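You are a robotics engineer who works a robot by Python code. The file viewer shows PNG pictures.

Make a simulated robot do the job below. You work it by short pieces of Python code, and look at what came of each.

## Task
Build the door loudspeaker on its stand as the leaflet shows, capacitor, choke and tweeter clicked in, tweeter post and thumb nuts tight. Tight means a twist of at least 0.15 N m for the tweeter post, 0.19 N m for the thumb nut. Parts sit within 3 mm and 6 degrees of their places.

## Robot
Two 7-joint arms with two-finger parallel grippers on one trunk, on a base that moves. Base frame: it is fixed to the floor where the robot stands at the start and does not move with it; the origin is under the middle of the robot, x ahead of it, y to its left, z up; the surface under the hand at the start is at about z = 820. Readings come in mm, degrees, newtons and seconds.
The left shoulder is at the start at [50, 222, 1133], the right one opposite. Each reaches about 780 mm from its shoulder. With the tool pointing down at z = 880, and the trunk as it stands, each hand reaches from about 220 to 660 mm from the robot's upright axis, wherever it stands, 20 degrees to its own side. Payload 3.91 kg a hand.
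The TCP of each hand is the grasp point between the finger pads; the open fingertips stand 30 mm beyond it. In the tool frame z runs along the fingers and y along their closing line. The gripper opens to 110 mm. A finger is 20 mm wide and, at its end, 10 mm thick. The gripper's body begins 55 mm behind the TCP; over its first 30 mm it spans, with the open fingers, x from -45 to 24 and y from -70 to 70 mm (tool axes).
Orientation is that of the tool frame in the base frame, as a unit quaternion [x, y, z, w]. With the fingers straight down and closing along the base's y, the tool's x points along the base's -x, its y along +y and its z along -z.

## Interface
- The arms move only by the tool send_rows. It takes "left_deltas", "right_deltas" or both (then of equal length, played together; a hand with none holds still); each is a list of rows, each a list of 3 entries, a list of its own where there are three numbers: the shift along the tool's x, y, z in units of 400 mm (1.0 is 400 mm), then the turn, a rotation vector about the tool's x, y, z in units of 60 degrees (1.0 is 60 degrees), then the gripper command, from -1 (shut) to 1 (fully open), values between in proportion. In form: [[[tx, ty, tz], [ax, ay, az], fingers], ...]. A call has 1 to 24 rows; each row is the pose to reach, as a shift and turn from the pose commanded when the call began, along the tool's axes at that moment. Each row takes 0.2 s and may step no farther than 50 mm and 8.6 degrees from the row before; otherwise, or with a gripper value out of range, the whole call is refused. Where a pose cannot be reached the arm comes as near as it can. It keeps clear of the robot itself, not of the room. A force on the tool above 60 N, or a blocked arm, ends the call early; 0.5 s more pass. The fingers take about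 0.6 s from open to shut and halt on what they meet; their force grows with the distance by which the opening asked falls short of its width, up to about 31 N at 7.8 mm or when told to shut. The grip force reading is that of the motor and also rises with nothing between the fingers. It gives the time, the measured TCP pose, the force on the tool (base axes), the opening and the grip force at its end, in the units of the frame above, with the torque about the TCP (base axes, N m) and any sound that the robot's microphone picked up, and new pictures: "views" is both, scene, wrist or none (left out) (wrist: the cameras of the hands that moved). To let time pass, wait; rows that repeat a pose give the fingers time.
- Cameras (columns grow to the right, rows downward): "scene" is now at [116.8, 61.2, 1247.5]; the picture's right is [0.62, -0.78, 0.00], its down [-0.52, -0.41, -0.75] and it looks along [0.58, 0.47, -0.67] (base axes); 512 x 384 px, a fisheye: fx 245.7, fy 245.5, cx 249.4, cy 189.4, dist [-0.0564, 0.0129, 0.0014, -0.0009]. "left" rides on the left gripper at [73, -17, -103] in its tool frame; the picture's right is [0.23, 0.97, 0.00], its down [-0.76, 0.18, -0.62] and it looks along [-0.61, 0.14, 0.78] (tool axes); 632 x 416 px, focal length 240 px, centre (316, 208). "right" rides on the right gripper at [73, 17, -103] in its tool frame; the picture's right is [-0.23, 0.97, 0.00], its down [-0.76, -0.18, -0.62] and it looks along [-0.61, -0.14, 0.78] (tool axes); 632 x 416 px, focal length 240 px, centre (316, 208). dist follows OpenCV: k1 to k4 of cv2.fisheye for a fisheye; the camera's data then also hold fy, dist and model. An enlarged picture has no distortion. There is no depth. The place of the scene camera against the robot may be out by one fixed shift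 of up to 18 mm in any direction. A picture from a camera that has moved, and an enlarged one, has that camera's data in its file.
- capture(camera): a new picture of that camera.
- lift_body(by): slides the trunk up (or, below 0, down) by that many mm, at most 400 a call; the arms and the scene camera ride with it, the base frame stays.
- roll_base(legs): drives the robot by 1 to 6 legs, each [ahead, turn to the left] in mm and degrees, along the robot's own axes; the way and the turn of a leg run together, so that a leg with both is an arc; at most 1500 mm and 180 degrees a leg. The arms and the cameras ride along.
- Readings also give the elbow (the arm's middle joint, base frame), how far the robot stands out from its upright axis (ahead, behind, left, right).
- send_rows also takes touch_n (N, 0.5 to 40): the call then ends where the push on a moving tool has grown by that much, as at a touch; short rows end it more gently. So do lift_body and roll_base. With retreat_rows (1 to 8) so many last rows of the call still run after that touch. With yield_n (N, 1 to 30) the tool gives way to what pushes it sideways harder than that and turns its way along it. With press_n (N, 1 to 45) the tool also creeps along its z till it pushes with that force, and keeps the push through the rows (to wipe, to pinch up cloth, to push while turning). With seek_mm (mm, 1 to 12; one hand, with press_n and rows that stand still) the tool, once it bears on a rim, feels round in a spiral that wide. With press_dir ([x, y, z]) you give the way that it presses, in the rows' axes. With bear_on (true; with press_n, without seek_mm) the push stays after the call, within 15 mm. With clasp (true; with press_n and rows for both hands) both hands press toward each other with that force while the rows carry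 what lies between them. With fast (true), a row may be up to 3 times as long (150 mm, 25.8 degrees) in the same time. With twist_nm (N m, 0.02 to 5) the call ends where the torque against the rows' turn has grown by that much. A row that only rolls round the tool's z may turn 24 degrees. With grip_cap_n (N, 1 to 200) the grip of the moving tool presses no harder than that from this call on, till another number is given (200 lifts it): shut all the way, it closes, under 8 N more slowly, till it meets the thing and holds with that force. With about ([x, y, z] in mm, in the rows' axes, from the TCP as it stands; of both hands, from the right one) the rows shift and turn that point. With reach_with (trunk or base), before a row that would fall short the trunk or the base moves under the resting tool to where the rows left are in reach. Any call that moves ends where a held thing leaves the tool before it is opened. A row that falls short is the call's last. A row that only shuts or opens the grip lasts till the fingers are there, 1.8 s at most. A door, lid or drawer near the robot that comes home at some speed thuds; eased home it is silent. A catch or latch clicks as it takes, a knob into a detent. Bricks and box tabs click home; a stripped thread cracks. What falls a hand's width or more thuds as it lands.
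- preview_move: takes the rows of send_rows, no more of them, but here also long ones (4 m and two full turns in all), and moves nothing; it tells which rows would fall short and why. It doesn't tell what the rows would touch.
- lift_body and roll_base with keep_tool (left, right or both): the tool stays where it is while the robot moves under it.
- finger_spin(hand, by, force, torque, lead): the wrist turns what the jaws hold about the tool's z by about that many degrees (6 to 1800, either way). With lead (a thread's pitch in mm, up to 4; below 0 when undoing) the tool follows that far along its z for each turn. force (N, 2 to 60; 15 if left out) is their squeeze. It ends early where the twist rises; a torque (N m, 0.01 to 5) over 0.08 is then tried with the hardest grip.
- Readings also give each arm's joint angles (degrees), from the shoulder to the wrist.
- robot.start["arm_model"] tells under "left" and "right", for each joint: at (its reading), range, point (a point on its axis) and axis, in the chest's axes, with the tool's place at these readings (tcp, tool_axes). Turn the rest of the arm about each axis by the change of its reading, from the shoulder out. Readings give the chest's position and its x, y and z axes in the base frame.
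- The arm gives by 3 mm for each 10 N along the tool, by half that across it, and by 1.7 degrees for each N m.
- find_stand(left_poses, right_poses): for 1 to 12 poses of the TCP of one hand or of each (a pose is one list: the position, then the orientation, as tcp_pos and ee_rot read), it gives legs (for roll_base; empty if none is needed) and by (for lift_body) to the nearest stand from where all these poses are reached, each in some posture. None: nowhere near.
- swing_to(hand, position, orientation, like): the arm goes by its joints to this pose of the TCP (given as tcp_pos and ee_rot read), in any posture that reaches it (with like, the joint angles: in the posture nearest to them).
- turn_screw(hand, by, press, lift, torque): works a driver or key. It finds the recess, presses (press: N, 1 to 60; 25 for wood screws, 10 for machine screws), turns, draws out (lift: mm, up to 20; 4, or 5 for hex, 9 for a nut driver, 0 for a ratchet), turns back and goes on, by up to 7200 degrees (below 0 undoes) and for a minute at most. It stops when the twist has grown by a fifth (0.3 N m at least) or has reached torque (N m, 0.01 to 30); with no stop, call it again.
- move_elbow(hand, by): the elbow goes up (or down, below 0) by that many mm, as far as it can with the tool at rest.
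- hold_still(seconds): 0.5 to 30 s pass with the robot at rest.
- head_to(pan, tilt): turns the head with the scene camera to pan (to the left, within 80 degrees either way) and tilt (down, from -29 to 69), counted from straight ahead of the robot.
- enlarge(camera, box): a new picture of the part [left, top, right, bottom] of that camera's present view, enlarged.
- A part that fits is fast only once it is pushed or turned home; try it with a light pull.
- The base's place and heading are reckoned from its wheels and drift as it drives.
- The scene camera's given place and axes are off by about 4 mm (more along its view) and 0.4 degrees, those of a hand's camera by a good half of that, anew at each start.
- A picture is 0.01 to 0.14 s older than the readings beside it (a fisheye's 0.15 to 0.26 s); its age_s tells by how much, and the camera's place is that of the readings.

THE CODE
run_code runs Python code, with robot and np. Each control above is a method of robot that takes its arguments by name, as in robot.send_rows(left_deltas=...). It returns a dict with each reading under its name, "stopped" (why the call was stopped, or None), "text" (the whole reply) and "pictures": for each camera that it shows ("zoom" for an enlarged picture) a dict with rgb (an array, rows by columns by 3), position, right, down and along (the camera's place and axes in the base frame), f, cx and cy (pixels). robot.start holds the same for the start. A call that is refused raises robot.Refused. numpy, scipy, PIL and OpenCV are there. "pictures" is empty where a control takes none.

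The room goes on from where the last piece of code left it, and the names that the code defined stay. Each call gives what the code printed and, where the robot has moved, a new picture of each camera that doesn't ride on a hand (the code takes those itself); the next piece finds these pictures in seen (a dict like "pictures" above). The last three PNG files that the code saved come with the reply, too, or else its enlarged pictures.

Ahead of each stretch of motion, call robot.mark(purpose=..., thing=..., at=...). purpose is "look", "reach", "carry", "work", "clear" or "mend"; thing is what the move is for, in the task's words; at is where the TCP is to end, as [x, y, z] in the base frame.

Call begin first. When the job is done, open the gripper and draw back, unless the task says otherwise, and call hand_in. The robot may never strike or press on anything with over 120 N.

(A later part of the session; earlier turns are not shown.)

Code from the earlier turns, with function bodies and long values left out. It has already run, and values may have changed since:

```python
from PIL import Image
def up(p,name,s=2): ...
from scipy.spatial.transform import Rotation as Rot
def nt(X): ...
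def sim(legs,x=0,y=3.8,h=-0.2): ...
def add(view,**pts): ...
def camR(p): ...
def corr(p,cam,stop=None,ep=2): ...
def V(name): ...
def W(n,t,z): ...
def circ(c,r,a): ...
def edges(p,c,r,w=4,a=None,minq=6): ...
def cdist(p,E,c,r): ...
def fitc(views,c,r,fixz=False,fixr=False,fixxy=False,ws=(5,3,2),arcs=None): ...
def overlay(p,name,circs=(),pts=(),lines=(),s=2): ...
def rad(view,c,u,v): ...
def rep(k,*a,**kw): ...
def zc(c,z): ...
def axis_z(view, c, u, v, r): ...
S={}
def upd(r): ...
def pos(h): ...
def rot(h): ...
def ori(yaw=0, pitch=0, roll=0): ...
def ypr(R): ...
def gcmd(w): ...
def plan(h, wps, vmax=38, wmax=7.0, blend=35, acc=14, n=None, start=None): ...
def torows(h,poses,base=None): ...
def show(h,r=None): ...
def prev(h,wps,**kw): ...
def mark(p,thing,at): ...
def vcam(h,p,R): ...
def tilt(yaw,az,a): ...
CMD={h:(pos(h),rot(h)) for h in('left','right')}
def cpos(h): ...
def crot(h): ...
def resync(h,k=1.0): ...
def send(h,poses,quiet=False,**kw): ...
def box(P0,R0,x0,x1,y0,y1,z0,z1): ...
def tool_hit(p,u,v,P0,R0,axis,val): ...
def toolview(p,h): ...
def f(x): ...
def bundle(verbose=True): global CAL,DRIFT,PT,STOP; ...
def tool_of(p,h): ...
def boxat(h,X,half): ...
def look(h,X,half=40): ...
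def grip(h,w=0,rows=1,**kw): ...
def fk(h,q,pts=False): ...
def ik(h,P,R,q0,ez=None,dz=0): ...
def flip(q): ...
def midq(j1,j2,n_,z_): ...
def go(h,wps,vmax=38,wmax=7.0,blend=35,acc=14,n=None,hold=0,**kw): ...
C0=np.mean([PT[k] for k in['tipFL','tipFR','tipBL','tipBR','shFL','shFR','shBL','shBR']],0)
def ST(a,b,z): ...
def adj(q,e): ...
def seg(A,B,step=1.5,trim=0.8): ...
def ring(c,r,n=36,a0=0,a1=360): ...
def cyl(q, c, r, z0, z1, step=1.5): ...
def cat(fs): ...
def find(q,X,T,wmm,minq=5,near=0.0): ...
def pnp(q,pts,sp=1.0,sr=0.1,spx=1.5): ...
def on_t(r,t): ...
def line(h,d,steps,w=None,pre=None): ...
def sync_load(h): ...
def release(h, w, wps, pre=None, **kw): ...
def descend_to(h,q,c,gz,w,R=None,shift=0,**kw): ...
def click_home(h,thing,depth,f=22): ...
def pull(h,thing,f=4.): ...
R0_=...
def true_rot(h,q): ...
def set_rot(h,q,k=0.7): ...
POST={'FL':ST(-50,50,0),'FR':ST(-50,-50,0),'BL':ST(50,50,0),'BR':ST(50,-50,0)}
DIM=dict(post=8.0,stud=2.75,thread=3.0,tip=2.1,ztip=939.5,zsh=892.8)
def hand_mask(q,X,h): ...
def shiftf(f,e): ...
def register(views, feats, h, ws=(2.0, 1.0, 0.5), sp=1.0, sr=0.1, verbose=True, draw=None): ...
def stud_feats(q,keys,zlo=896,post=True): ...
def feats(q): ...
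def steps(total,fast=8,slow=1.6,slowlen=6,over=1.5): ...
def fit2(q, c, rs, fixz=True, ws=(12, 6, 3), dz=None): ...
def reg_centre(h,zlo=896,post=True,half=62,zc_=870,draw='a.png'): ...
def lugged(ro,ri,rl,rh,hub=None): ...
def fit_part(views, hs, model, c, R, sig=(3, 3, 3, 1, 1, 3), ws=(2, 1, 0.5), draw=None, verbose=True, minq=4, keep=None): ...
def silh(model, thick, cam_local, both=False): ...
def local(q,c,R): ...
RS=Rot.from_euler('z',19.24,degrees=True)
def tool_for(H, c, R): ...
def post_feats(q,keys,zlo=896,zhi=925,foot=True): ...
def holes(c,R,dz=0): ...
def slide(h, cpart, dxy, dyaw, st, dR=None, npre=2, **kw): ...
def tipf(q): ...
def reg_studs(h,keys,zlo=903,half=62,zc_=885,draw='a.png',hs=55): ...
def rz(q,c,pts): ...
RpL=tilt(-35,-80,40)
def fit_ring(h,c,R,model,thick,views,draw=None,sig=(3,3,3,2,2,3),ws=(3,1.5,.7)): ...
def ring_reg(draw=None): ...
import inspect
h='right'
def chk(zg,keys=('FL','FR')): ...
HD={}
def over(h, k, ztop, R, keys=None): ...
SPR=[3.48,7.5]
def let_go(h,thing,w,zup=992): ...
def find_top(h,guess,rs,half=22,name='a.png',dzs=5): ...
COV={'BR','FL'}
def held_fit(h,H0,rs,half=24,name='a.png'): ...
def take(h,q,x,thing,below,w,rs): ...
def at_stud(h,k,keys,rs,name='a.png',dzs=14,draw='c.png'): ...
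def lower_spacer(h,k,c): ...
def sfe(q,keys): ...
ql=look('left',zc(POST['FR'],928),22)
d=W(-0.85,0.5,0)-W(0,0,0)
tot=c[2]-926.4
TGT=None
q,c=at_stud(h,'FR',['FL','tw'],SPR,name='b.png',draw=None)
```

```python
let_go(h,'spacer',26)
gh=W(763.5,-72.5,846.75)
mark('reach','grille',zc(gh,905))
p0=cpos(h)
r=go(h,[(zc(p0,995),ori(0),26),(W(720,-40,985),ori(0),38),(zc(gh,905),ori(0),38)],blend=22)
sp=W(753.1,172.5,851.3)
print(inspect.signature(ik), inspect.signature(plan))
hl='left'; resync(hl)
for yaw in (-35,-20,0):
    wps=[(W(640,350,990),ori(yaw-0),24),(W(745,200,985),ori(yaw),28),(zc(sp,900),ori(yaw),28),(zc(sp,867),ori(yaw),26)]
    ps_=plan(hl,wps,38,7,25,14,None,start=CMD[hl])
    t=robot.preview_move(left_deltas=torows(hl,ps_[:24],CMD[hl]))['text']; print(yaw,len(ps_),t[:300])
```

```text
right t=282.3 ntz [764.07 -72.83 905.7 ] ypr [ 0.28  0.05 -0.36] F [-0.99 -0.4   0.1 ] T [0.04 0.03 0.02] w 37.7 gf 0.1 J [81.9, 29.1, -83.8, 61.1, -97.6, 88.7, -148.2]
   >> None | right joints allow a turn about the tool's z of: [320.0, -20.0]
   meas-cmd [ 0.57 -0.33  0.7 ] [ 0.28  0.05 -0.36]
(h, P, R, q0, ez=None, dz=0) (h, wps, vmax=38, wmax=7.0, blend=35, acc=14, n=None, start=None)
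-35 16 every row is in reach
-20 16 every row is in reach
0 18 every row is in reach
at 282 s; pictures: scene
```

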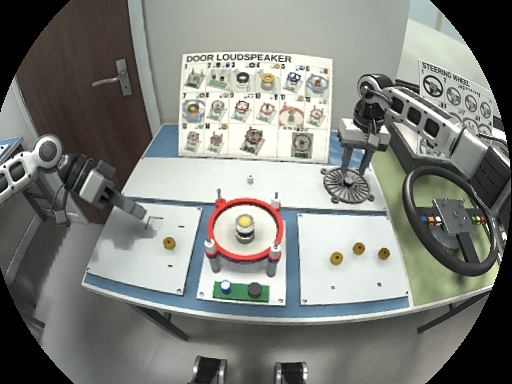

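```python
h='left'; RL=ori(-25)
mark('reach','spacer',zc(sp,900))
r=go(h,[(W(645,345,990),RL,24),(W(742,195,980),RL,28),(zc(sp,900),RL,28)],blend=25)
q,x=find_top(h,sp,SPR)
```

```text
left t=285.7 ntz [752.77 171.43 900.  ] ypr [-25.03   0.12  -0.11] F [-0.85 -0.02 -0.4 ] T [ 0.02  0.   -0.01] w 27.8 gf 0.1 J [79.4, 2.5, -79.4, 47.7, 75.5, -90.0, 18.7]
   >> None | left joints allow a turn about the tool's z of: [190.0, -150.0]
   meas-cmd [-0.33 -1.07  0.  ] [-0.03  0.12 -0.11]
part [754.11 172.04 851.24] 0.001 230 tool [754.21 170.98 899.68]
at 286 s; pictures: scene, a.png
```

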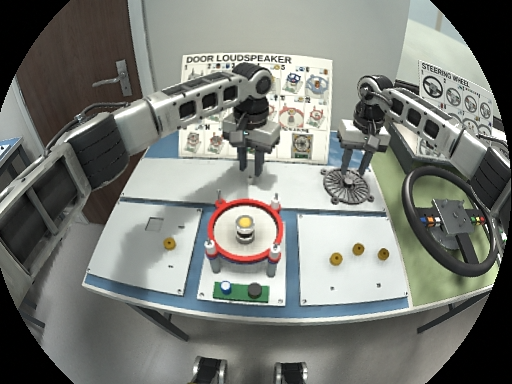

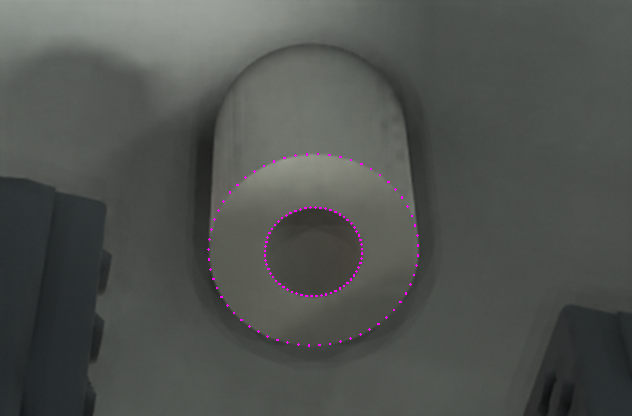

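```python
take(h,q,x,'spacer',16,26,SPR)
assert 12<S['left_grip_width']<16
tgt=over(h,'BL',964,RL); mark('carry','spacer',tgt)
p0=cpos(h)
r=go(h,[(zc(p0,930),RL,0),(W(690,195,1000),RL,0),(zc(tgt,998),RL,0),(tgt,RL,0)],blend=20)
TGT='BL'
q,c=at_stud(h,'BL',['BL','BR','tw'],SPR,name='b.png')
```

```text
left t=287.4 ntz [753.8  172.87 867.8 ] ypr [-25.03   0.12  -0.11] F [-0.54 -0.34 -0.1 ] T [-0.02  0.02 -0.03] w 13.7 gf 31.1 J [76.4, 1.9, -80.1, 45.7, 73.8, -86.9, 17.6]
   >> None | left joints allow a turn about the tool's z of: [190.0, -160.0]
   meas-cmd [-0.31  0.84  0.56] [-0.03  0.12 -0.11]
held in tool [-0.16  0.01 16.6 ] 0.014 174
left t=289.7 ntz [617.15 219.25 980.2 ] ypr [-25.14   0.12  -0.11] F [-0.6  -0.21  0.7 ] T [-0.   -0.01 -0.05] w 13.7 gf 30.5 J [85.3, 27.4, -78.8, 100.1, 87.4, -99.4, 46.6]
   >> None | left joints allow a turn about the tool's z of: [210.0, -120.0]
   meas-cmd [-2.25  1.05 -0.4 ] [-0.14  0.12 -0.11]
reg left [ 0.01  0.39 -0.55] [0.03 0.03 0.02] {'0BLsa': (6, 0.06), '0BLsb': (6, -0.0), '1BRta': (8, -0.09), '1BRtb': (8, 0.03), '1BRtip': (16, 0.05), '2tw': (36, -0.02), '3BLsa': (6, 0.04), '3BLsb': (6, -0.0)}
top vs stud [ -1.64   1.14 964.17] refit [ -1.31   1.11 963.73] 0.028 158
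at 290 s; pictures: scene, a.png, c.png, b.png
```

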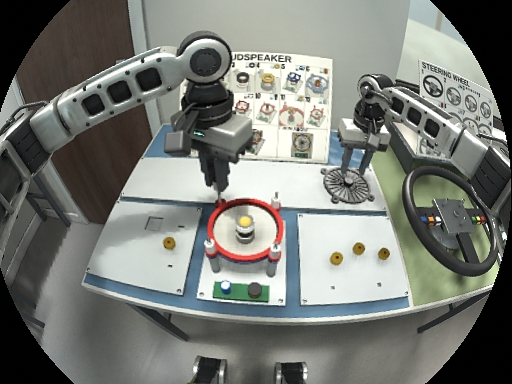

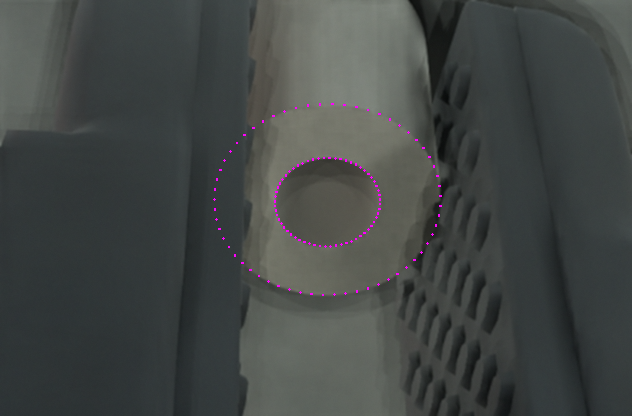

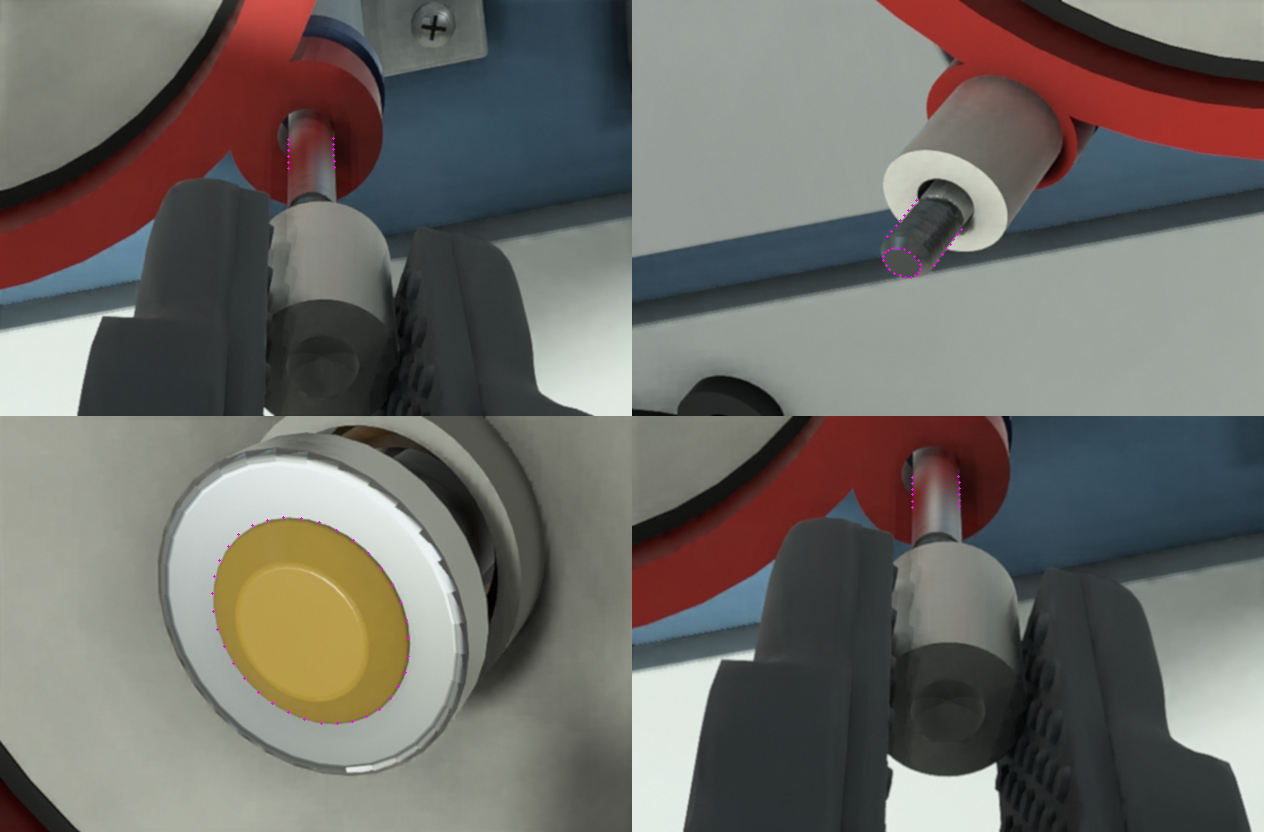

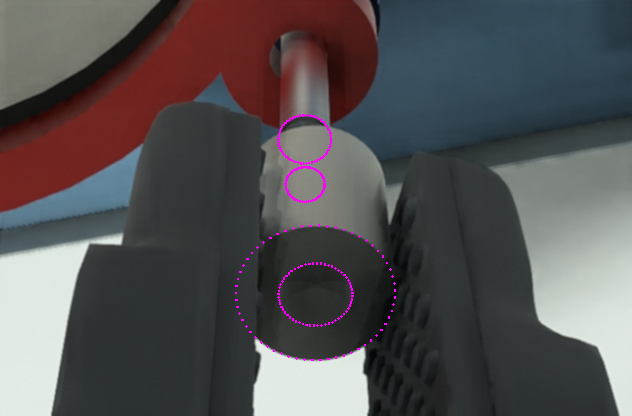

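```python
d=(zc(POST['BL'],0)-zc(c,0))*0.78; tot=c[2]-926.4
mark('carry','spacer',cpos(h)+d-[0,0,tot])
r=slide(h,crot(h).apply(HD[h]),d,0,[0.8,2,3.5,5,6.5,9,12.5,16,20,24,28,31.5,tot-3.5,tot-1.6,tot-0.2,tot+0.8],touch_n=4)
TGT=None; COV.add('BL')
q,c=at_stud(h,'BL',['BR','tw'],SPR,name='b.png',draw=None)
```

```text
left t=292.2 ntz [619.36 219.53 965.7 ] ypr [-25.03   0.13  -0.22] F [0.48 0.15 0.6 ] T [-0.03 -0.01  0.  ] w 13.7 gf 30.8 J [83.7, 27.4, -79.7, 100.0, 85.7, -98.0, 46.3]
   >> stopped in row 10 (left hand): the force on the tool changed by as much as was asked; the commanded pose now lies on the row's line, as far along as the tool got | left joints allow a turn about the tool's z of: [210.0, -130.0] / stopped in row 10 (left hand): the force on the tool changed by as much as was asked; the commanded pose now lies on the row's line, as far along as the tool got
   meas-cmd [-1.18  2.21 23.45] [-0.03  0.13 -0.22]
reg left [ 0.2  -0.85 -0.72] [-0.01  0.02  0.04] {'0BRta': (7, -0.03), '0BRtb': (8, 0.16), '0BRtip': (16, 0.02), '1tw': (36, -0.01)}
top vs stud [ -0.26   0.75 948.62] refit [ -0.05   0.71 948.32] 0.029 200
at 292 s; pictures: scene, b.png
```

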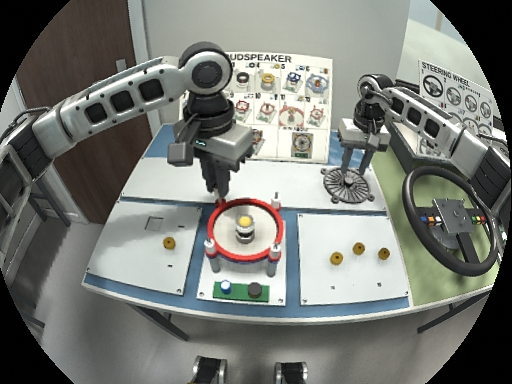

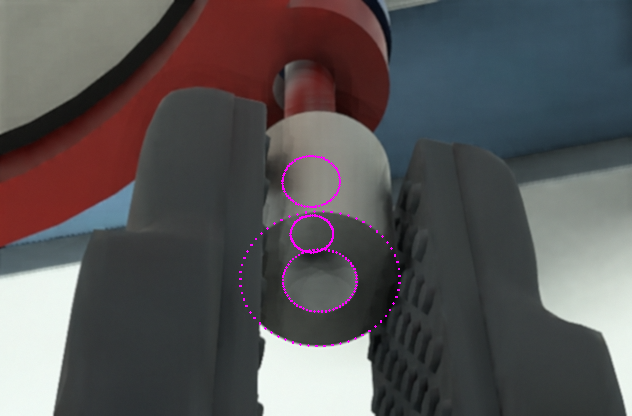

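```python
d=W(0.2,-0.85,0)-W(0,0,0); tot=c[2]-926.4
mark('mend','spacer',cpos(h)+d-[0,0,tot])
r=slide(h,crot(h).apply(HD[h]),d,0,[-0.6,-0.6,0.5,2,4,7,11,15,tot-3.5,tot-1.6,tot-0.2,tot+0.8],touch_n=5)
q,c=at_stud(h,'BL',['BR','tw'],SPR,name='b.png',draw=None)
```

```text
left t=294.8 ntz [619.5  217.79 944.2 ] ypr [-25.03   0.12  -0.11] F [0.39 0.5  2.1 ] T [-0.03 -0.04 -0.01] w 13.7 gf 31.2 J [81.4, 27.4, -81.0, 99.9, 83.2, -96.0, 46.0]
   >> None | left joints allow a turn about the tool's z of: [210.0, -130.0]
   meas-cmd [-0.07 -0.89  1.37] [-0.   -0.01  0.11]
reg left [-0.35 -0.39 -0.77] [ 0.    0.01 -0.02] {'0BRta': (3, -0.22), '1tw': (36, 0.08)}
top vs stud [ -0.2   -0.03 927.38] refit [  0.45  -0.12 926.38] 0.039 134
at 295 s; pictures: scene, b.png
```

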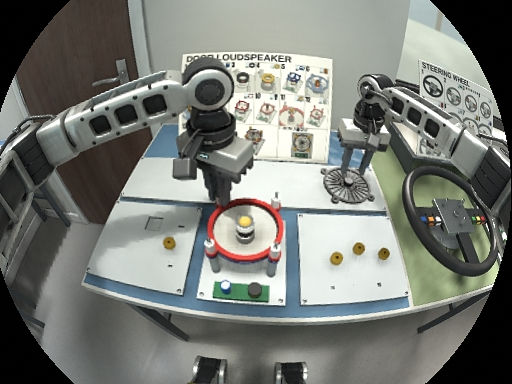

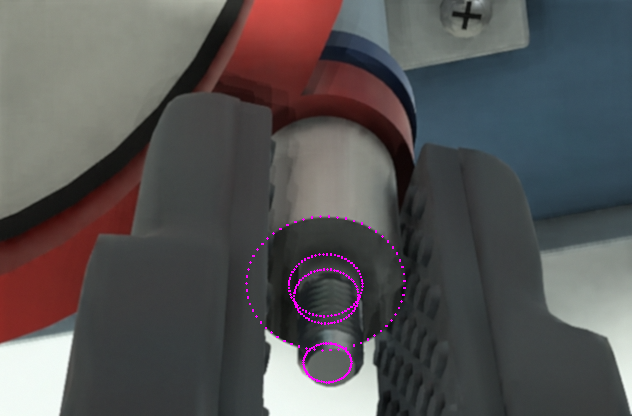

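```python
let_go(h,'spacer',26)
p0=cpos(h)
mark('clear','spacer',W(580,385,924))
r=go(h,[(zc(p0,992),RL,26),(W(590,340,985),tilt(-30,-80,22),34),(W(580,385,924),RpL,38)],blend=22)
h='right'
q=look(h,zc(gh,838),100); up(q,'a.png')
q2=look(h,zc(gh,842),30); up(q2,'b.png')
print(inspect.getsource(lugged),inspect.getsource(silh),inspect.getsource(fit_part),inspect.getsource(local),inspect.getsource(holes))
print(ypr(RS*R0_) if False else RS.as_rotvec(degrees=True))
```

```text
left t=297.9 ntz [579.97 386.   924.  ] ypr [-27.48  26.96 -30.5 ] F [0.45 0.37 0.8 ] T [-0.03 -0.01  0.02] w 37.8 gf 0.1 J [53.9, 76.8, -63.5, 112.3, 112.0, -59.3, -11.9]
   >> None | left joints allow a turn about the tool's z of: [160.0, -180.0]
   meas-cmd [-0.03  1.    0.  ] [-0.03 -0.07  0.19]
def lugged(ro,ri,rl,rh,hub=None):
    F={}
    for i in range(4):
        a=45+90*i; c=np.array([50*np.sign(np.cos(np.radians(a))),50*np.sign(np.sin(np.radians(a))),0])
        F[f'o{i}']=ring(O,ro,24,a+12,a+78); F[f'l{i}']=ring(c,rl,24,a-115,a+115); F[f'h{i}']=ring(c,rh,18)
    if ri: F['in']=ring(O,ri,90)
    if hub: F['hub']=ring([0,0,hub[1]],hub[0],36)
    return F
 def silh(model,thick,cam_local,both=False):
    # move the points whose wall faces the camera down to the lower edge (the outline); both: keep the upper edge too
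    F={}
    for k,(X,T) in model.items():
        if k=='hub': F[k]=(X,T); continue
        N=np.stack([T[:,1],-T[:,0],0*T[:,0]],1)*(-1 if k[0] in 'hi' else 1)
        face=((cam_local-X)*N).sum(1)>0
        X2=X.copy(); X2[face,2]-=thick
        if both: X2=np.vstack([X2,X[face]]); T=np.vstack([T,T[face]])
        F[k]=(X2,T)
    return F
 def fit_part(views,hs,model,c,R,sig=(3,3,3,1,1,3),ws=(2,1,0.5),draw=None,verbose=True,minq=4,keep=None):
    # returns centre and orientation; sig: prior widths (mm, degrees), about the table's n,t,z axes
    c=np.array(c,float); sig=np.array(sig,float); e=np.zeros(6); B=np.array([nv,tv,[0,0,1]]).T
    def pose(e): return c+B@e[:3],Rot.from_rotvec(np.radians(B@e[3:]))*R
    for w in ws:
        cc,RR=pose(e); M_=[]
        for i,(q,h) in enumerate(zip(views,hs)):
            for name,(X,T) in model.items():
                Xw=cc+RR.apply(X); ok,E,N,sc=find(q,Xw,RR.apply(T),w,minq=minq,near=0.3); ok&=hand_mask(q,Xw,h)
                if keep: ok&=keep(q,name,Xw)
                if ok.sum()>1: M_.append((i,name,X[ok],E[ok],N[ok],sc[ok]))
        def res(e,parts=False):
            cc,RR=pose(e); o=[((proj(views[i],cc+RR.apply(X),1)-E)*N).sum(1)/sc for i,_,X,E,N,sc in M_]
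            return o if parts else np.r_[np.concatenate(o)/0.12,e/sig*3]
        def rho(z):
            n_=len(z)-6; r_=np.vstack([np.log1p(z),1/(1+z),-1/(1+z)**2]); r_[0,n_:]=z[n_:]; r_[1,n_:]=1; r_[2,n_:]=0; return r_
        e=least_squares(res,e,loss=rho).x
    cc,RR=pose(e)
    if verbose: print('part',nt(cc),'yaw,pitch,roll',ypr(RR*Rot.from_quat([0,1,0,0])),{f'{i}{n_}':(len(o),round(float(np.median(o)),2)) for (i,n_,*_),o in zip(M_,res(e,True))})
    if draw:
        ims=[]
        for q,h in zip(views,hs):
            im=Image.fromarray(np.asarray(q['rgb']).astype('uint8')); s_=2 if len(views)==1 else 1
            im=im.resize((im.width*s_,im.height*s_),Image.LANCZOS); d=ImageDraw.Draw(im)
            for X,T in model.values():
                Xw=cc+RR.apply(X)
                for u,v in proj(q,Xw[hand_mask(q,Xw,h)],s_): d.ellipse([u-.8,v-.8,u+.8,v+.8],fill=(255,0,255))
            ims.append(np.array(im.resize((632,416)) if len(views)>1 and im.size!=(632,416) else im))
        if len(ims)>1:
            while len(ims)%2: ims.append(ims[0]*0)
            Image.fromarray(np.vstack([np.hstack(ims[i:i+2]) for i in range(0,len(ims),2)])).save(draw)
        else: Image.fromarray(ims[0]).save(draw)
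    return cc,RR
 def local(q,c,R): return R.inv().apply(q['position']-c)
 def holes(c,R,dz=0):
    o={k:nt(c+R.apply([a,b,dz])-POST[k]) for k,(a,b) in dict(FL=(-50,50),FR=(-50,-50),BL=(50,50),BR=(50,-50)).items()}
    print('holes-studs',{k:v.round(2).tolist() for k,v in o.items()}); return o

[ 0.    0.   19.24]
at 298 s; pictures: scene, a.png, b.png
```

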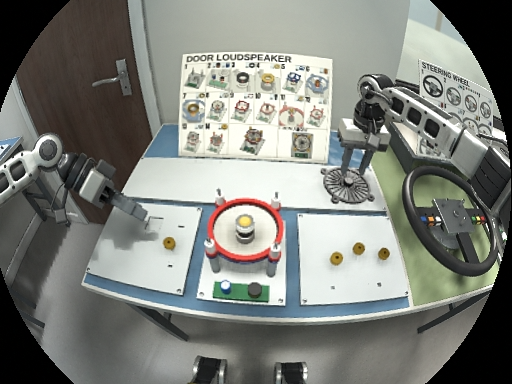

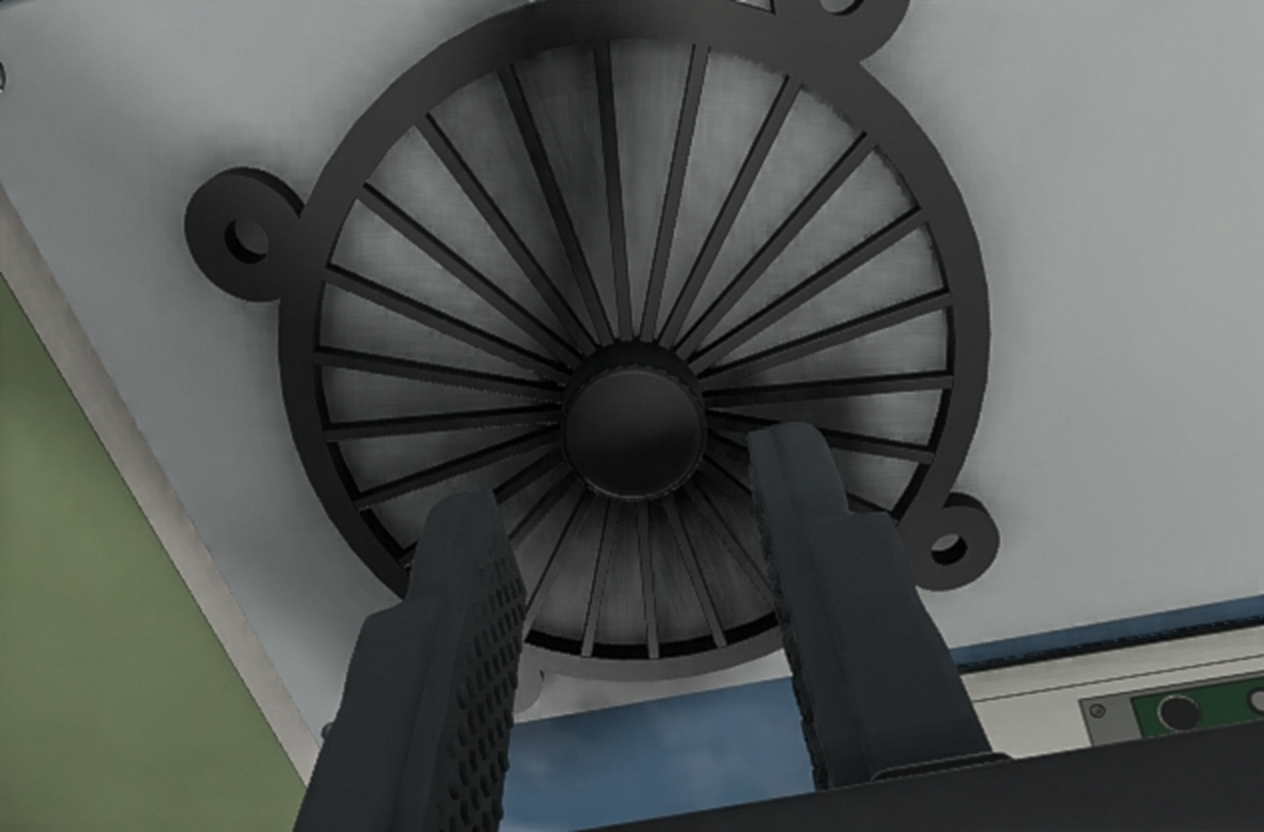

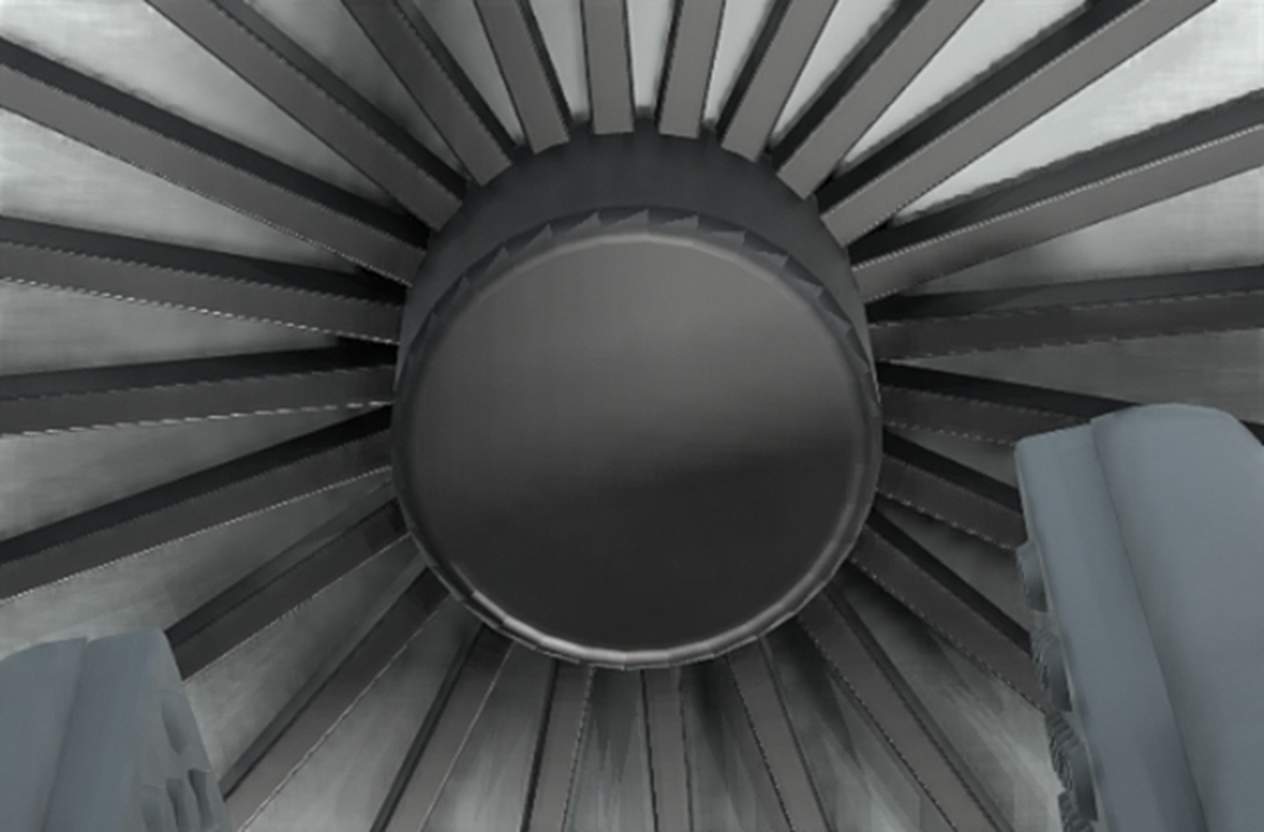

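```python
cg=zc(gh,836.3); Rg=Rot.from_euler('z',7.5,degrees=True)*RS
def lugviews(h,c,R,half=22,which=((-50,50),(-50,-50),(50,50))):
    return [look(h,c+R.apply([a,b,0]),half) for a,b in which]
vs=lugviews(h,cg,Rg)+[look(h,cg,95)]
for i,(a,b) in enumerate(((-50,50),(-50,-50),(50,50))):
    u=cg+Rg.apply([a,b,0])
Image.fromarray(np.vstack([np.hstack([vs[0]['rgb'],vs[1]['rgb']]),np.hstack([vs[2]['rgb'],vs[3]['rgb']])]).astype('uint8')).save('b.png')
GM=lugged(62,55,10,3.5)
c1,R1=fit_part(vs,[h]*4,silh(GM,5,local(vs[0],cg,Rg)),cg,Rg,sig=(3,3,1,.3,.3,3),ws=(3,1.5,.7),draw='a.png')
```

```text
part [762.91 -72.3  836.63] yaw,pitch,roll [ 7.25 -0.12 -0.03] {'0l1': (21, 0.04), '0h1': (18, 0.03), '1l2': (24, 0.08), '1h2': (15, -0.05), '2l0': (16, 0.21), '2h0': (11, -0.15), '3l0': (16, 0.0), '3h0': (13, -0.18), '3l1': (3, -0.05), '3l2': (24, 0.02), '3h2': (15, -0.07), '3o3': (5, 1.02), '3l3': (3, -0.09), '3in': (33, 0.22)}
at 298 s; pictures: b.png, a.png
```

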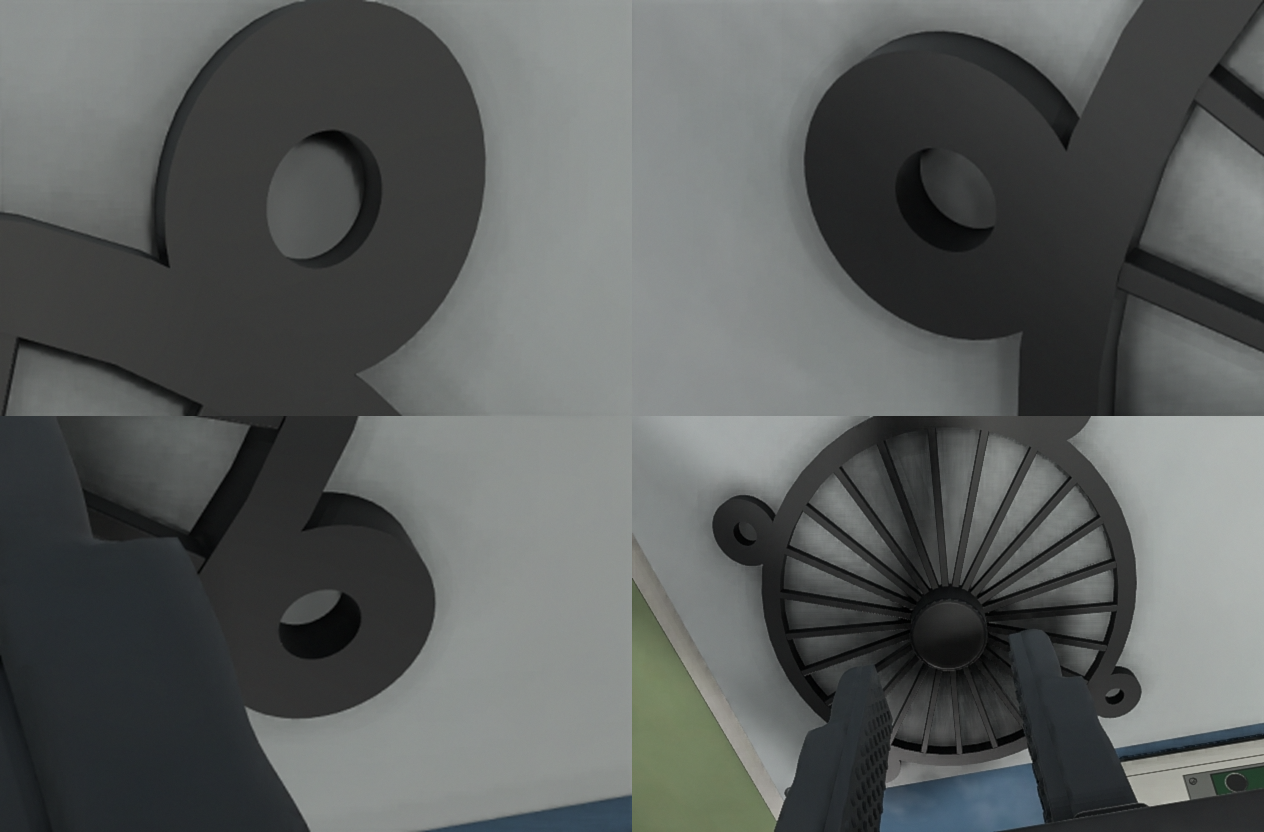

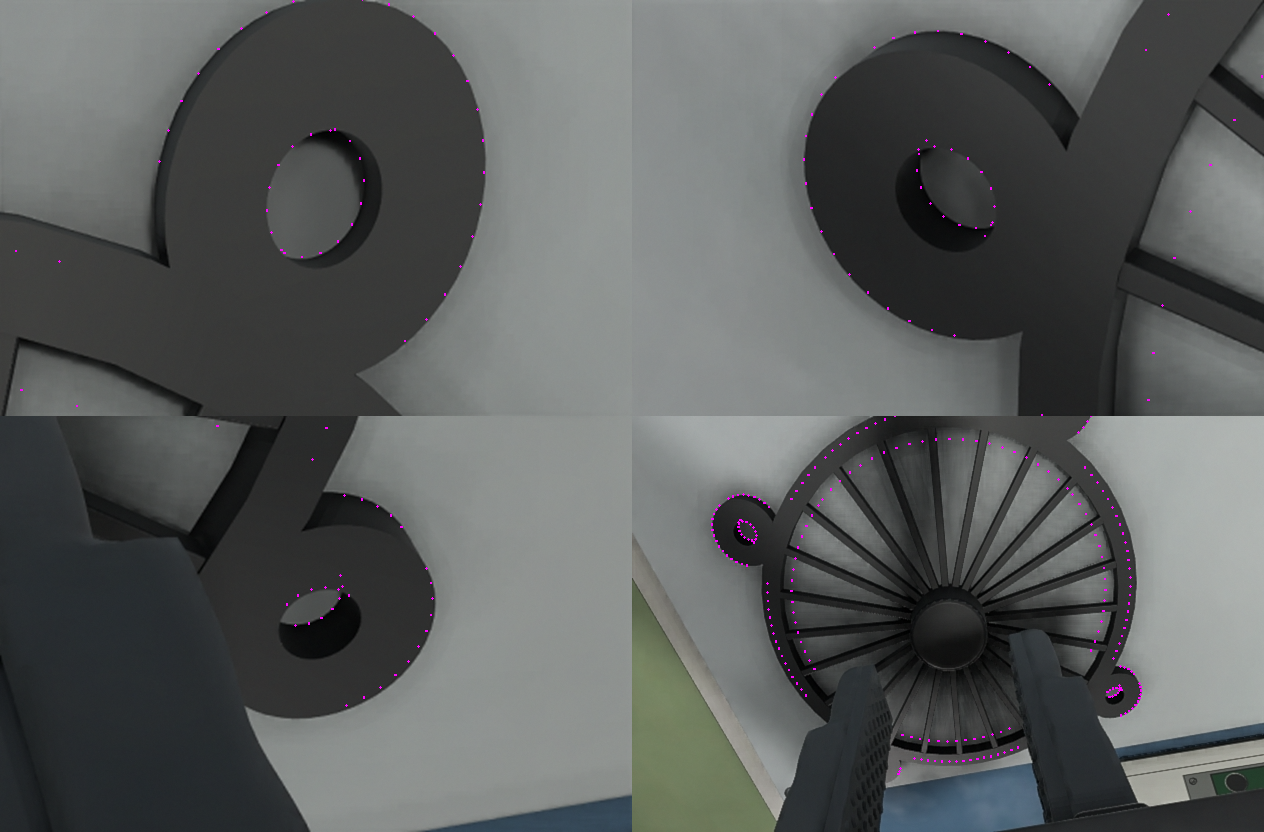

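```python
GM=lugged(64,58,10,3.5)
c1,R1=fit_ring(h,c1,R1,GM,5,vs,draw=None,sig=(3,3,1,.3,.3,3),ws=(1.5,.7))
q=vs[-1]
mark('reach','grille',zc(c1,868))
r=descend_to(h,q,c1,c1[2]+31.3,36)
r=grip(h,0)
vs=lugviews(h,c1,R1,24)+[look(h,c1,95)]
c2,R2=fit_ring(h,c1,R1,GM,5,vs,draw='a.png',sig=(3,3,2,1,1,3))
tp,tR=vs[-1]['tool']; HG=(tR.inv().apply(c2-tp),tR.inv()*R2); print(HG[0],(HG[1]*Rot.from_quat([0,1,0,0])).as_rotvec(degrees=True))
```

```text
part [762.99 -72.34 836.52] yaw,pitch,roll [ 7.23 -0.15 -0.09] {'0o1': (3, 0.06), '0l1': (27, 0.07), '0h1': (28, 0.07), '0in': (4, -0.09), '1l2': (31, 0.04), '1h2': (23, 0.03), '1in': (12, -0.17), '2o0': (2, 0.26), '2l0': (19, 0.22), '2h0': (15, -0.06), '2in': (4, 0.05), '3o0': (24, -0.08), '3l0': (21, 0.02), '3h0': (20, -0.01), '3o1': (16, 0.01), '3l1': (3, -0.15), '3o2': (16, 0.0), '3l2': (32, 0.04), '3h2': (24, -0.08), '3o3': (16, 0.11), '3l3': (3, -0.0), '3in': (101, -0.1)}
right t=299.1 ntz [763.31 -72.56 868.4 ] ypr [ 0.15  0.05 -0.36] F [-0.38  0.13  0.2 ] T [ 0.01  0.01 -0.04] w 36.4 gf 0.1 J [78.4, 28.1, -84.9, 59.0, -98.9, 84.6, -148.9]
   >> None | right joints allow a turn about the tool's z of: [320.0, -20.0]
   meas-cmd [ 0.32 -0.22  0.58] [ 0.15  0.05 -0.36]
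right t=299.7 ntz [763.35 -72.47 868.2 ] ypr [ 0.15  0.07 -0.25] F [0.07 0.19 0.5 ] T [0.02 0.02 0.01] w 24.7 gf 31.1 J [78.4, 28.1, -84.9, 59.0, -98.9, 84.6, -148.9]
   >> None | right joints allow a turn about the tool's z of: [320.0, -20.0]
   meas-cmd [ 0.36 -0.13  0.38] [ 0.15  0.07 -0.25]
part [762.77 -73.17 837.26] yaw,pitch,roll [ 7.12 -0.16 -0.04] {'0o1': (2, 0.15), '0l1': (24, 0.05), '0h1': (27, 0.07), '0in': (2, -0.09), '1l2': (28, 0.07), '1h2': (21, 0.06), '1in': (10, -0.15), '2o0': (2, 0.11), '2l0': (28, 0.17), '2h0': (23, -0.05), '2in': (10, 0.08), '3o0': (24, -0.08), '3l0': (29, -0.0), '3h0': (24, -0.09), '3o1': (7, -0.0), '3o2': (19, -0.0), '3l2': (30, 0.06), '3h2': (24, -0.06), '3in': (90, -0.1)}
[ 0.32 -0.01 31.31] [-0.38  0.17 -6.9 ]
at 300 s; pictures: scene, a.png
```

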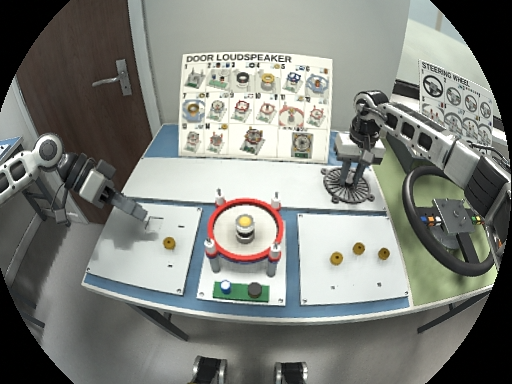

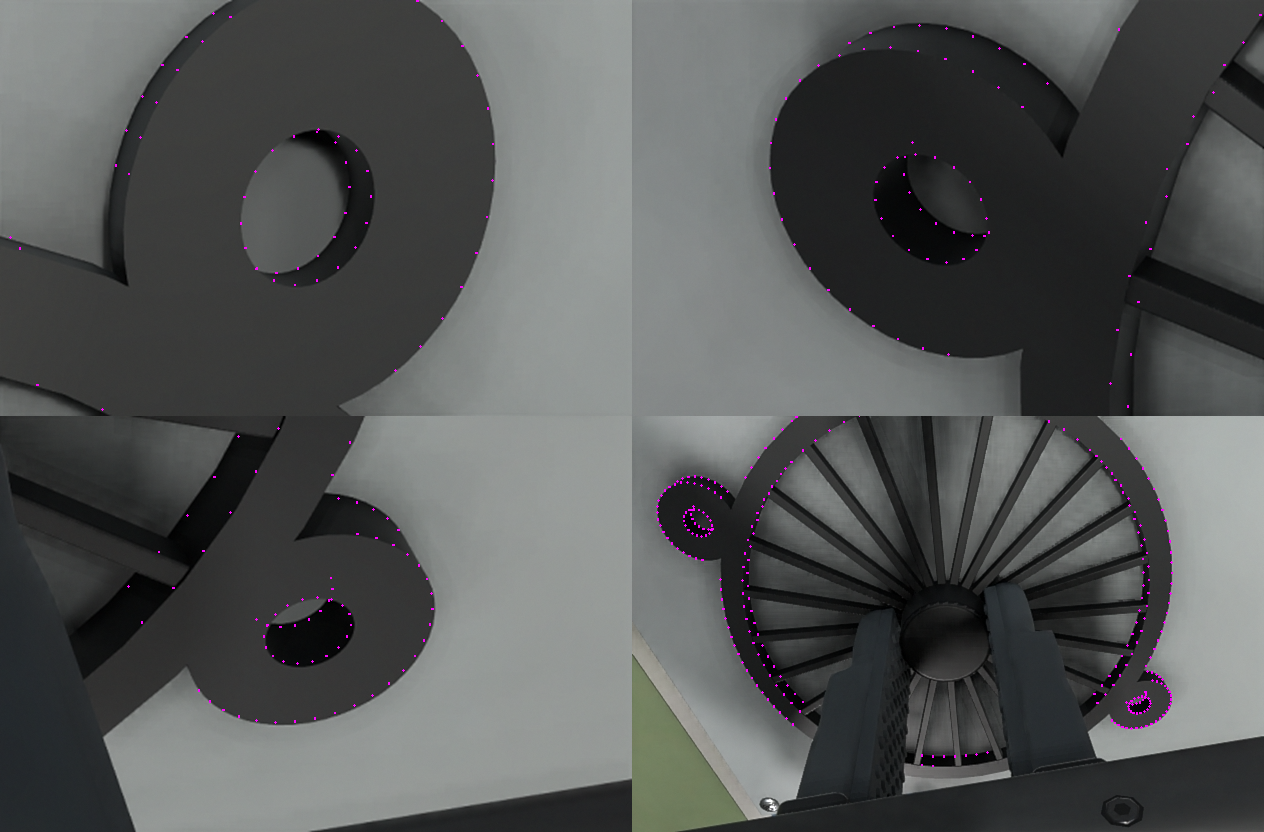

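```python
tp,tR=tool_for(HG,zc(C0,953),RS)
print(nt(tp),ypr(tR))
mark('carry','grille',tp)
p0=cpos(h)
r=go(h,[(zc(p0,925),crot(h),0),(W(690,20,1005),ori(-4),0),(zc(tp,1003),tR,0),(tp,tR,0)],blend=20,vmax=32)
cg=pos(h)+rot(h).apply(HG[0]); Rg=rot(h)*HG[1]
vs=lugviews(h,cg-[0,0,6],Rg,30)+[look(h,cg,95)]
Image.fromarray(np.vstack([np.hstack([vs[0]['rgb'],vs[1]['rgb']]),np.hstack([vs[2]['rgb'],vs[3]['rgb']])]).astype('uint8')).save('a.png')
vl=[look('left',zc(POST[k],938),24) for k in ('FL','BL','FR','BR')]
Image.fromarray(np.vstack([np.hstack([vl[0]['rgb'],vl[1]['rgb']]),np.hstack([vl[2]['rgb'],vl[3]['rgb']])]).astype('uint8')).save('b.png')
```

```text
[569.79 168.32 984.31] [-6.95  0.19 -0.37]
right t=303.3 ntz [568.82 168.99 982.7 ] ypr [-6.78  0.49 -0.75] F [ 0.66 -0.55 -0.3 ] T [ 0.02  0.02 -0.01] w 24.7 gf 30.7 J [87.8, 10.2, -82.0, 98.1, -91.5, 98.5, -85.2]
   >> None | right joints allow a turn about the tool's z of: [260.0, -80.0]
   meas-cmd [-0.97  0.67 -1.61] [ 0.17  0.3  -0.38]
at 303 s; pictures: scene, a.png, b.png
```

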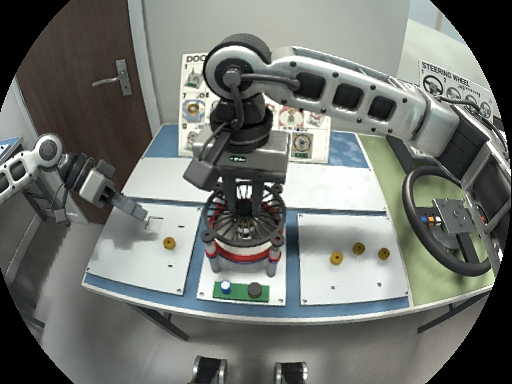

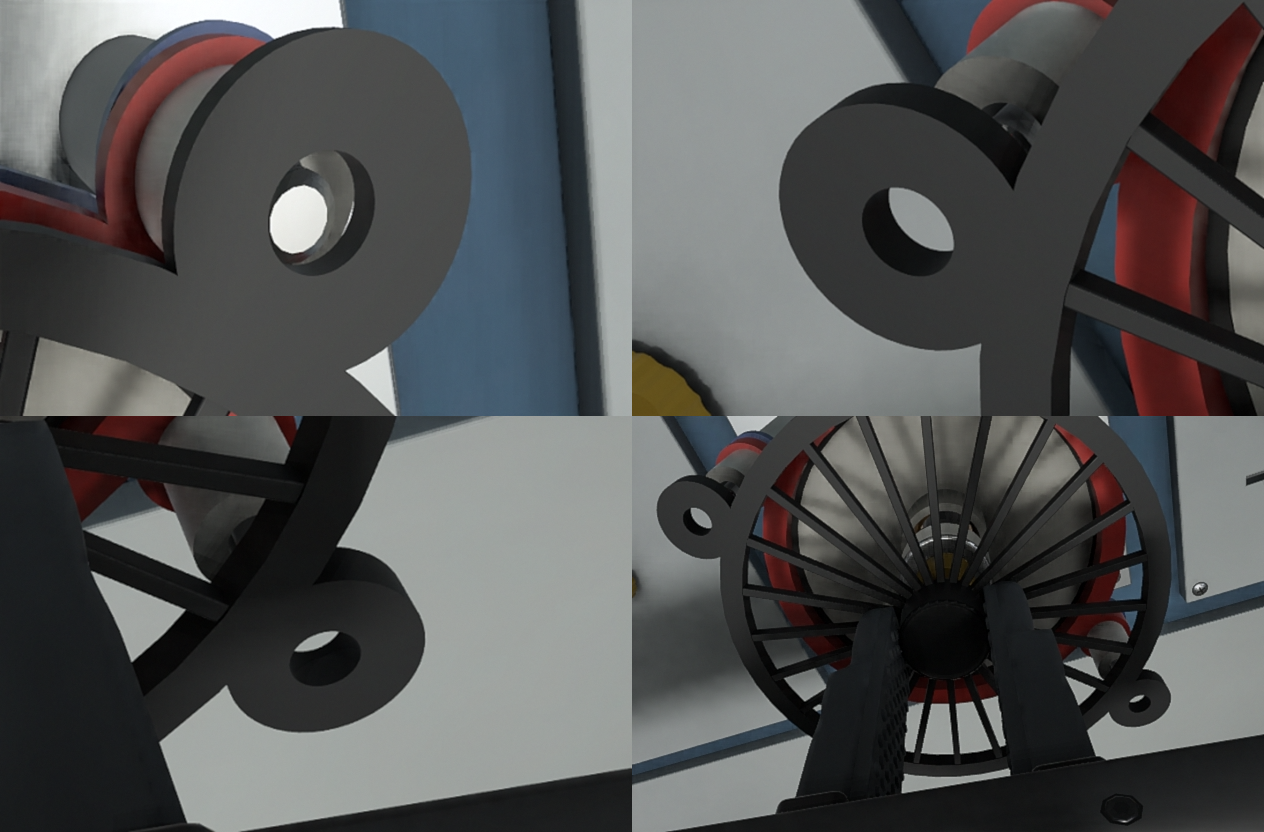

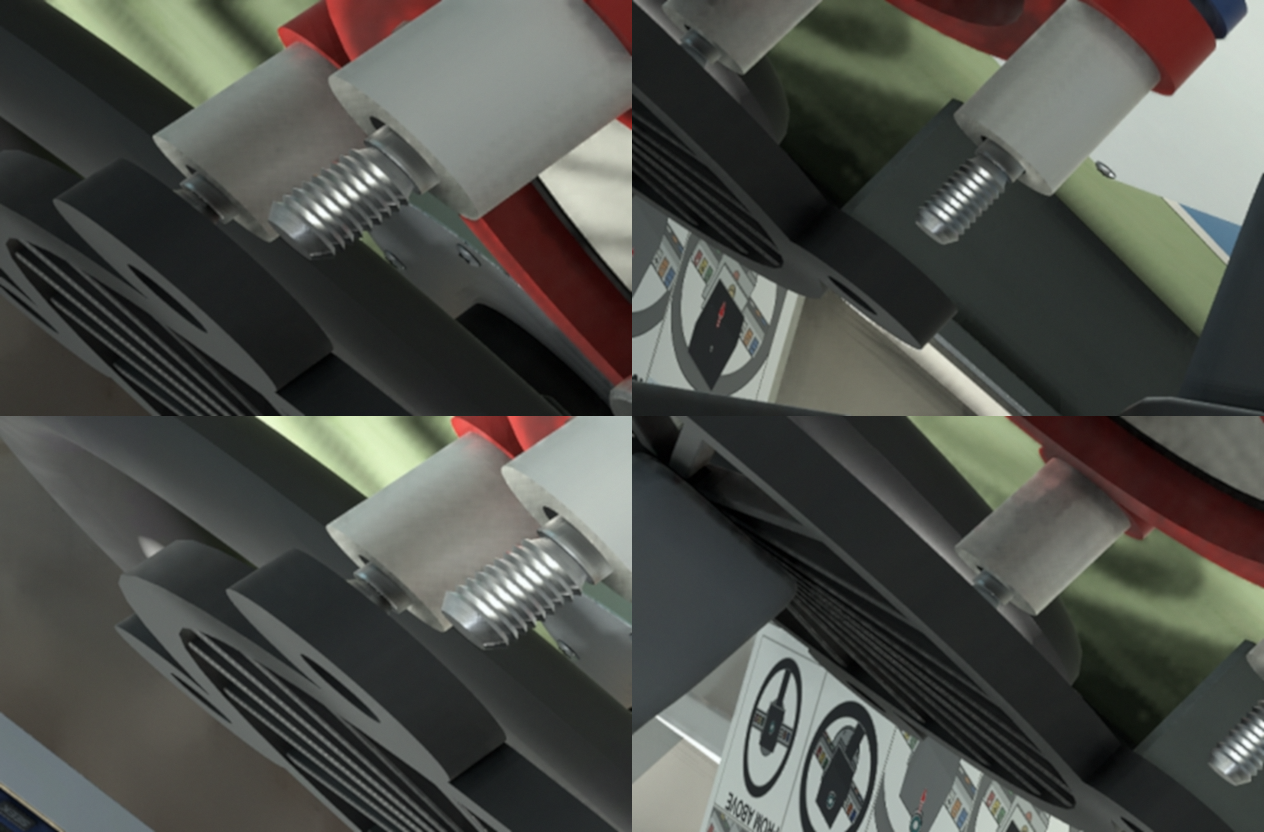

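```python
def grille_now(cg,Rg,dr='a.png',dl='b.png',tipvis=True):
    vs=lugviews(h,cg-[0,0,6],Rg,30)+[look(h,cg,95),look(h,zc(POST['FR'],860),40),look(h,zc(POST['FL'],860),40)]
    def fe(q):
        F={}
        for k in ('FL','FR'):
            c=POST[k]; az=np.degrees(np.arctan2(*(q['position']-c)[1::-1]))
            F[k+'foot']=ring(zc(c,830.5),8,14,az-70,az+70)
            if k=='FR': a,b=cyl(q,c,DIM['post'],836,866,2.5); F[k+'pa']=a; F[k+'pb']=b
        F['FLtip']=ring(zc(POST['FL'],939.5),2.1,24)
        return F
    vs=register(vs,fe,h,ws=(2.5,1.5,1,.5),draw='c.png')
    vl=[look('left',zc(POST[k],938),24) for k in ('FL','BL')]+[look('left',zc(C0,940),75)]
    vl=register(vl,lambda q:stud_feats(q,['FL','BL'],925,False),'left',ws=(2.5,1.5,1,.5))
    c,R=fit_ring(h,cg,Rg,GM,5,vs[:4],draw=dr); holes(c,R,-5)
    cl,Rl=fit_ring('left',c,R,GM,5,vl,draw=dl,sig=(1,1,1,.5,.5,.5),ws=(1.5,.7)); holes(cl,Rl,-5)
    return vs,vl,c,R,cl,Rl
vs,vl,c,R,cl,Rl=grille_now(cg,Rg)
```

```text
reg right [ 0.01  0.11 -1.24] [ 0.08 -0.01  0.12] {'0FLfoot': (14, -0.01), '0FLtip': (24, -0.02), '3FRfoot': (2, 0.54), '3FRpa': (5, 0.19), '3FRpb': (2, 0.6), '4FRfoot': (6, 0.01), '4FRpa': (12, 0.12), '5FLfoot': (14, 0.03), '5FLtip': (24, -0.01)}
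reg left [ 0.03 -0.55  0.34] [-0.03  0.03 -0.  ] {'0FLtb': (6, -0.03), '0FLtip': (19, 0.03), '1BLta': (3, -0.22), '1BLtb': (8, 0.01), '1BLtip': (20, 0.04), '2FLta': (2, 0.12), '2FLtb': (6, -0.02), '2FLtip': (19, -0.25), '2BLta': (8, -0.35), '2BLtb': (8, 0.08), '2BLtip': (17, -0.01)}
part [568.28 168.11 950.28] yaw,pitch,roll [ 0.22  0.16 -0.4 ] {'0o1': (3, 0.08), '0l1': (33, 0.04), '0h1': (26, 0.03), '0in': (4, -0.06), '1l2': (33, 0.06), '1h2': (26, 0.02), '1in': (16, -0.11), '2o0': (5, 0.1), '2l0': (27, 0.21), '2h0': (23, -0.09), '2in': (14, 0.12), '3o0': (24, -0.09), '3l0': (29, -0.01), '3h0': (25, -0.08), '3o1': (5, 0.0), '3o2': (19, 0.0), '3l2': (33, 0.0), '3h2': (27, -0.0), '3in': (90, -0.08)}
holes-studs {'FL': [-1.44, -0.26, 944.78], 'FR': [-1.06, -0.25, 945.48], 'BL': [-1.44, 0.13, 945.07], 'BR': [-1.07, 0.13, 945.77]}
part [568.23 168.13 950.89] yaw,pitch,roll [0.23 0.23 0.07] {'0o1': (4, 0.06), '0l1': (4, 0.03), '0h1': (3, -0.36), '0o2': (2, 0.01), '0l2': (10, -0.13), '0h2': (20, -0.05), '0in': (27, 0.05), '1o0': (3, -0.13), '1l0': (7, 0.22), '1h0': (9, -0.22), '1o3': (18, -0.08), '1l3': (8, 0.05), '1in': (20, -0.04), '2o0': (19, 0.01), '2l0': (18, 0.02), '2h0': (22, -0.0), '2o1': (25, 0.0), '2l1': (19, 0.09), '2h1': (20, -0.22), '2o2': (19, -0.05), '2l2': (30, -0.1), '2h2': (26, -0.01), '2o3': (14, 0.42), '2l3': (24, 0.61), '2h3': (23, 0.03), '2in': (104, 0.02)}
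holes-studs {'FL': [-1.49, -0.2, 945.75], 'FR': [-1.1, -0.2, 945.63], 'BL': [-1.5, 0.19, 946.15], 'BR': [-1.1, 0.19, 946.03]}
at 303 s; pictures: c.png, a.png, b.png
```

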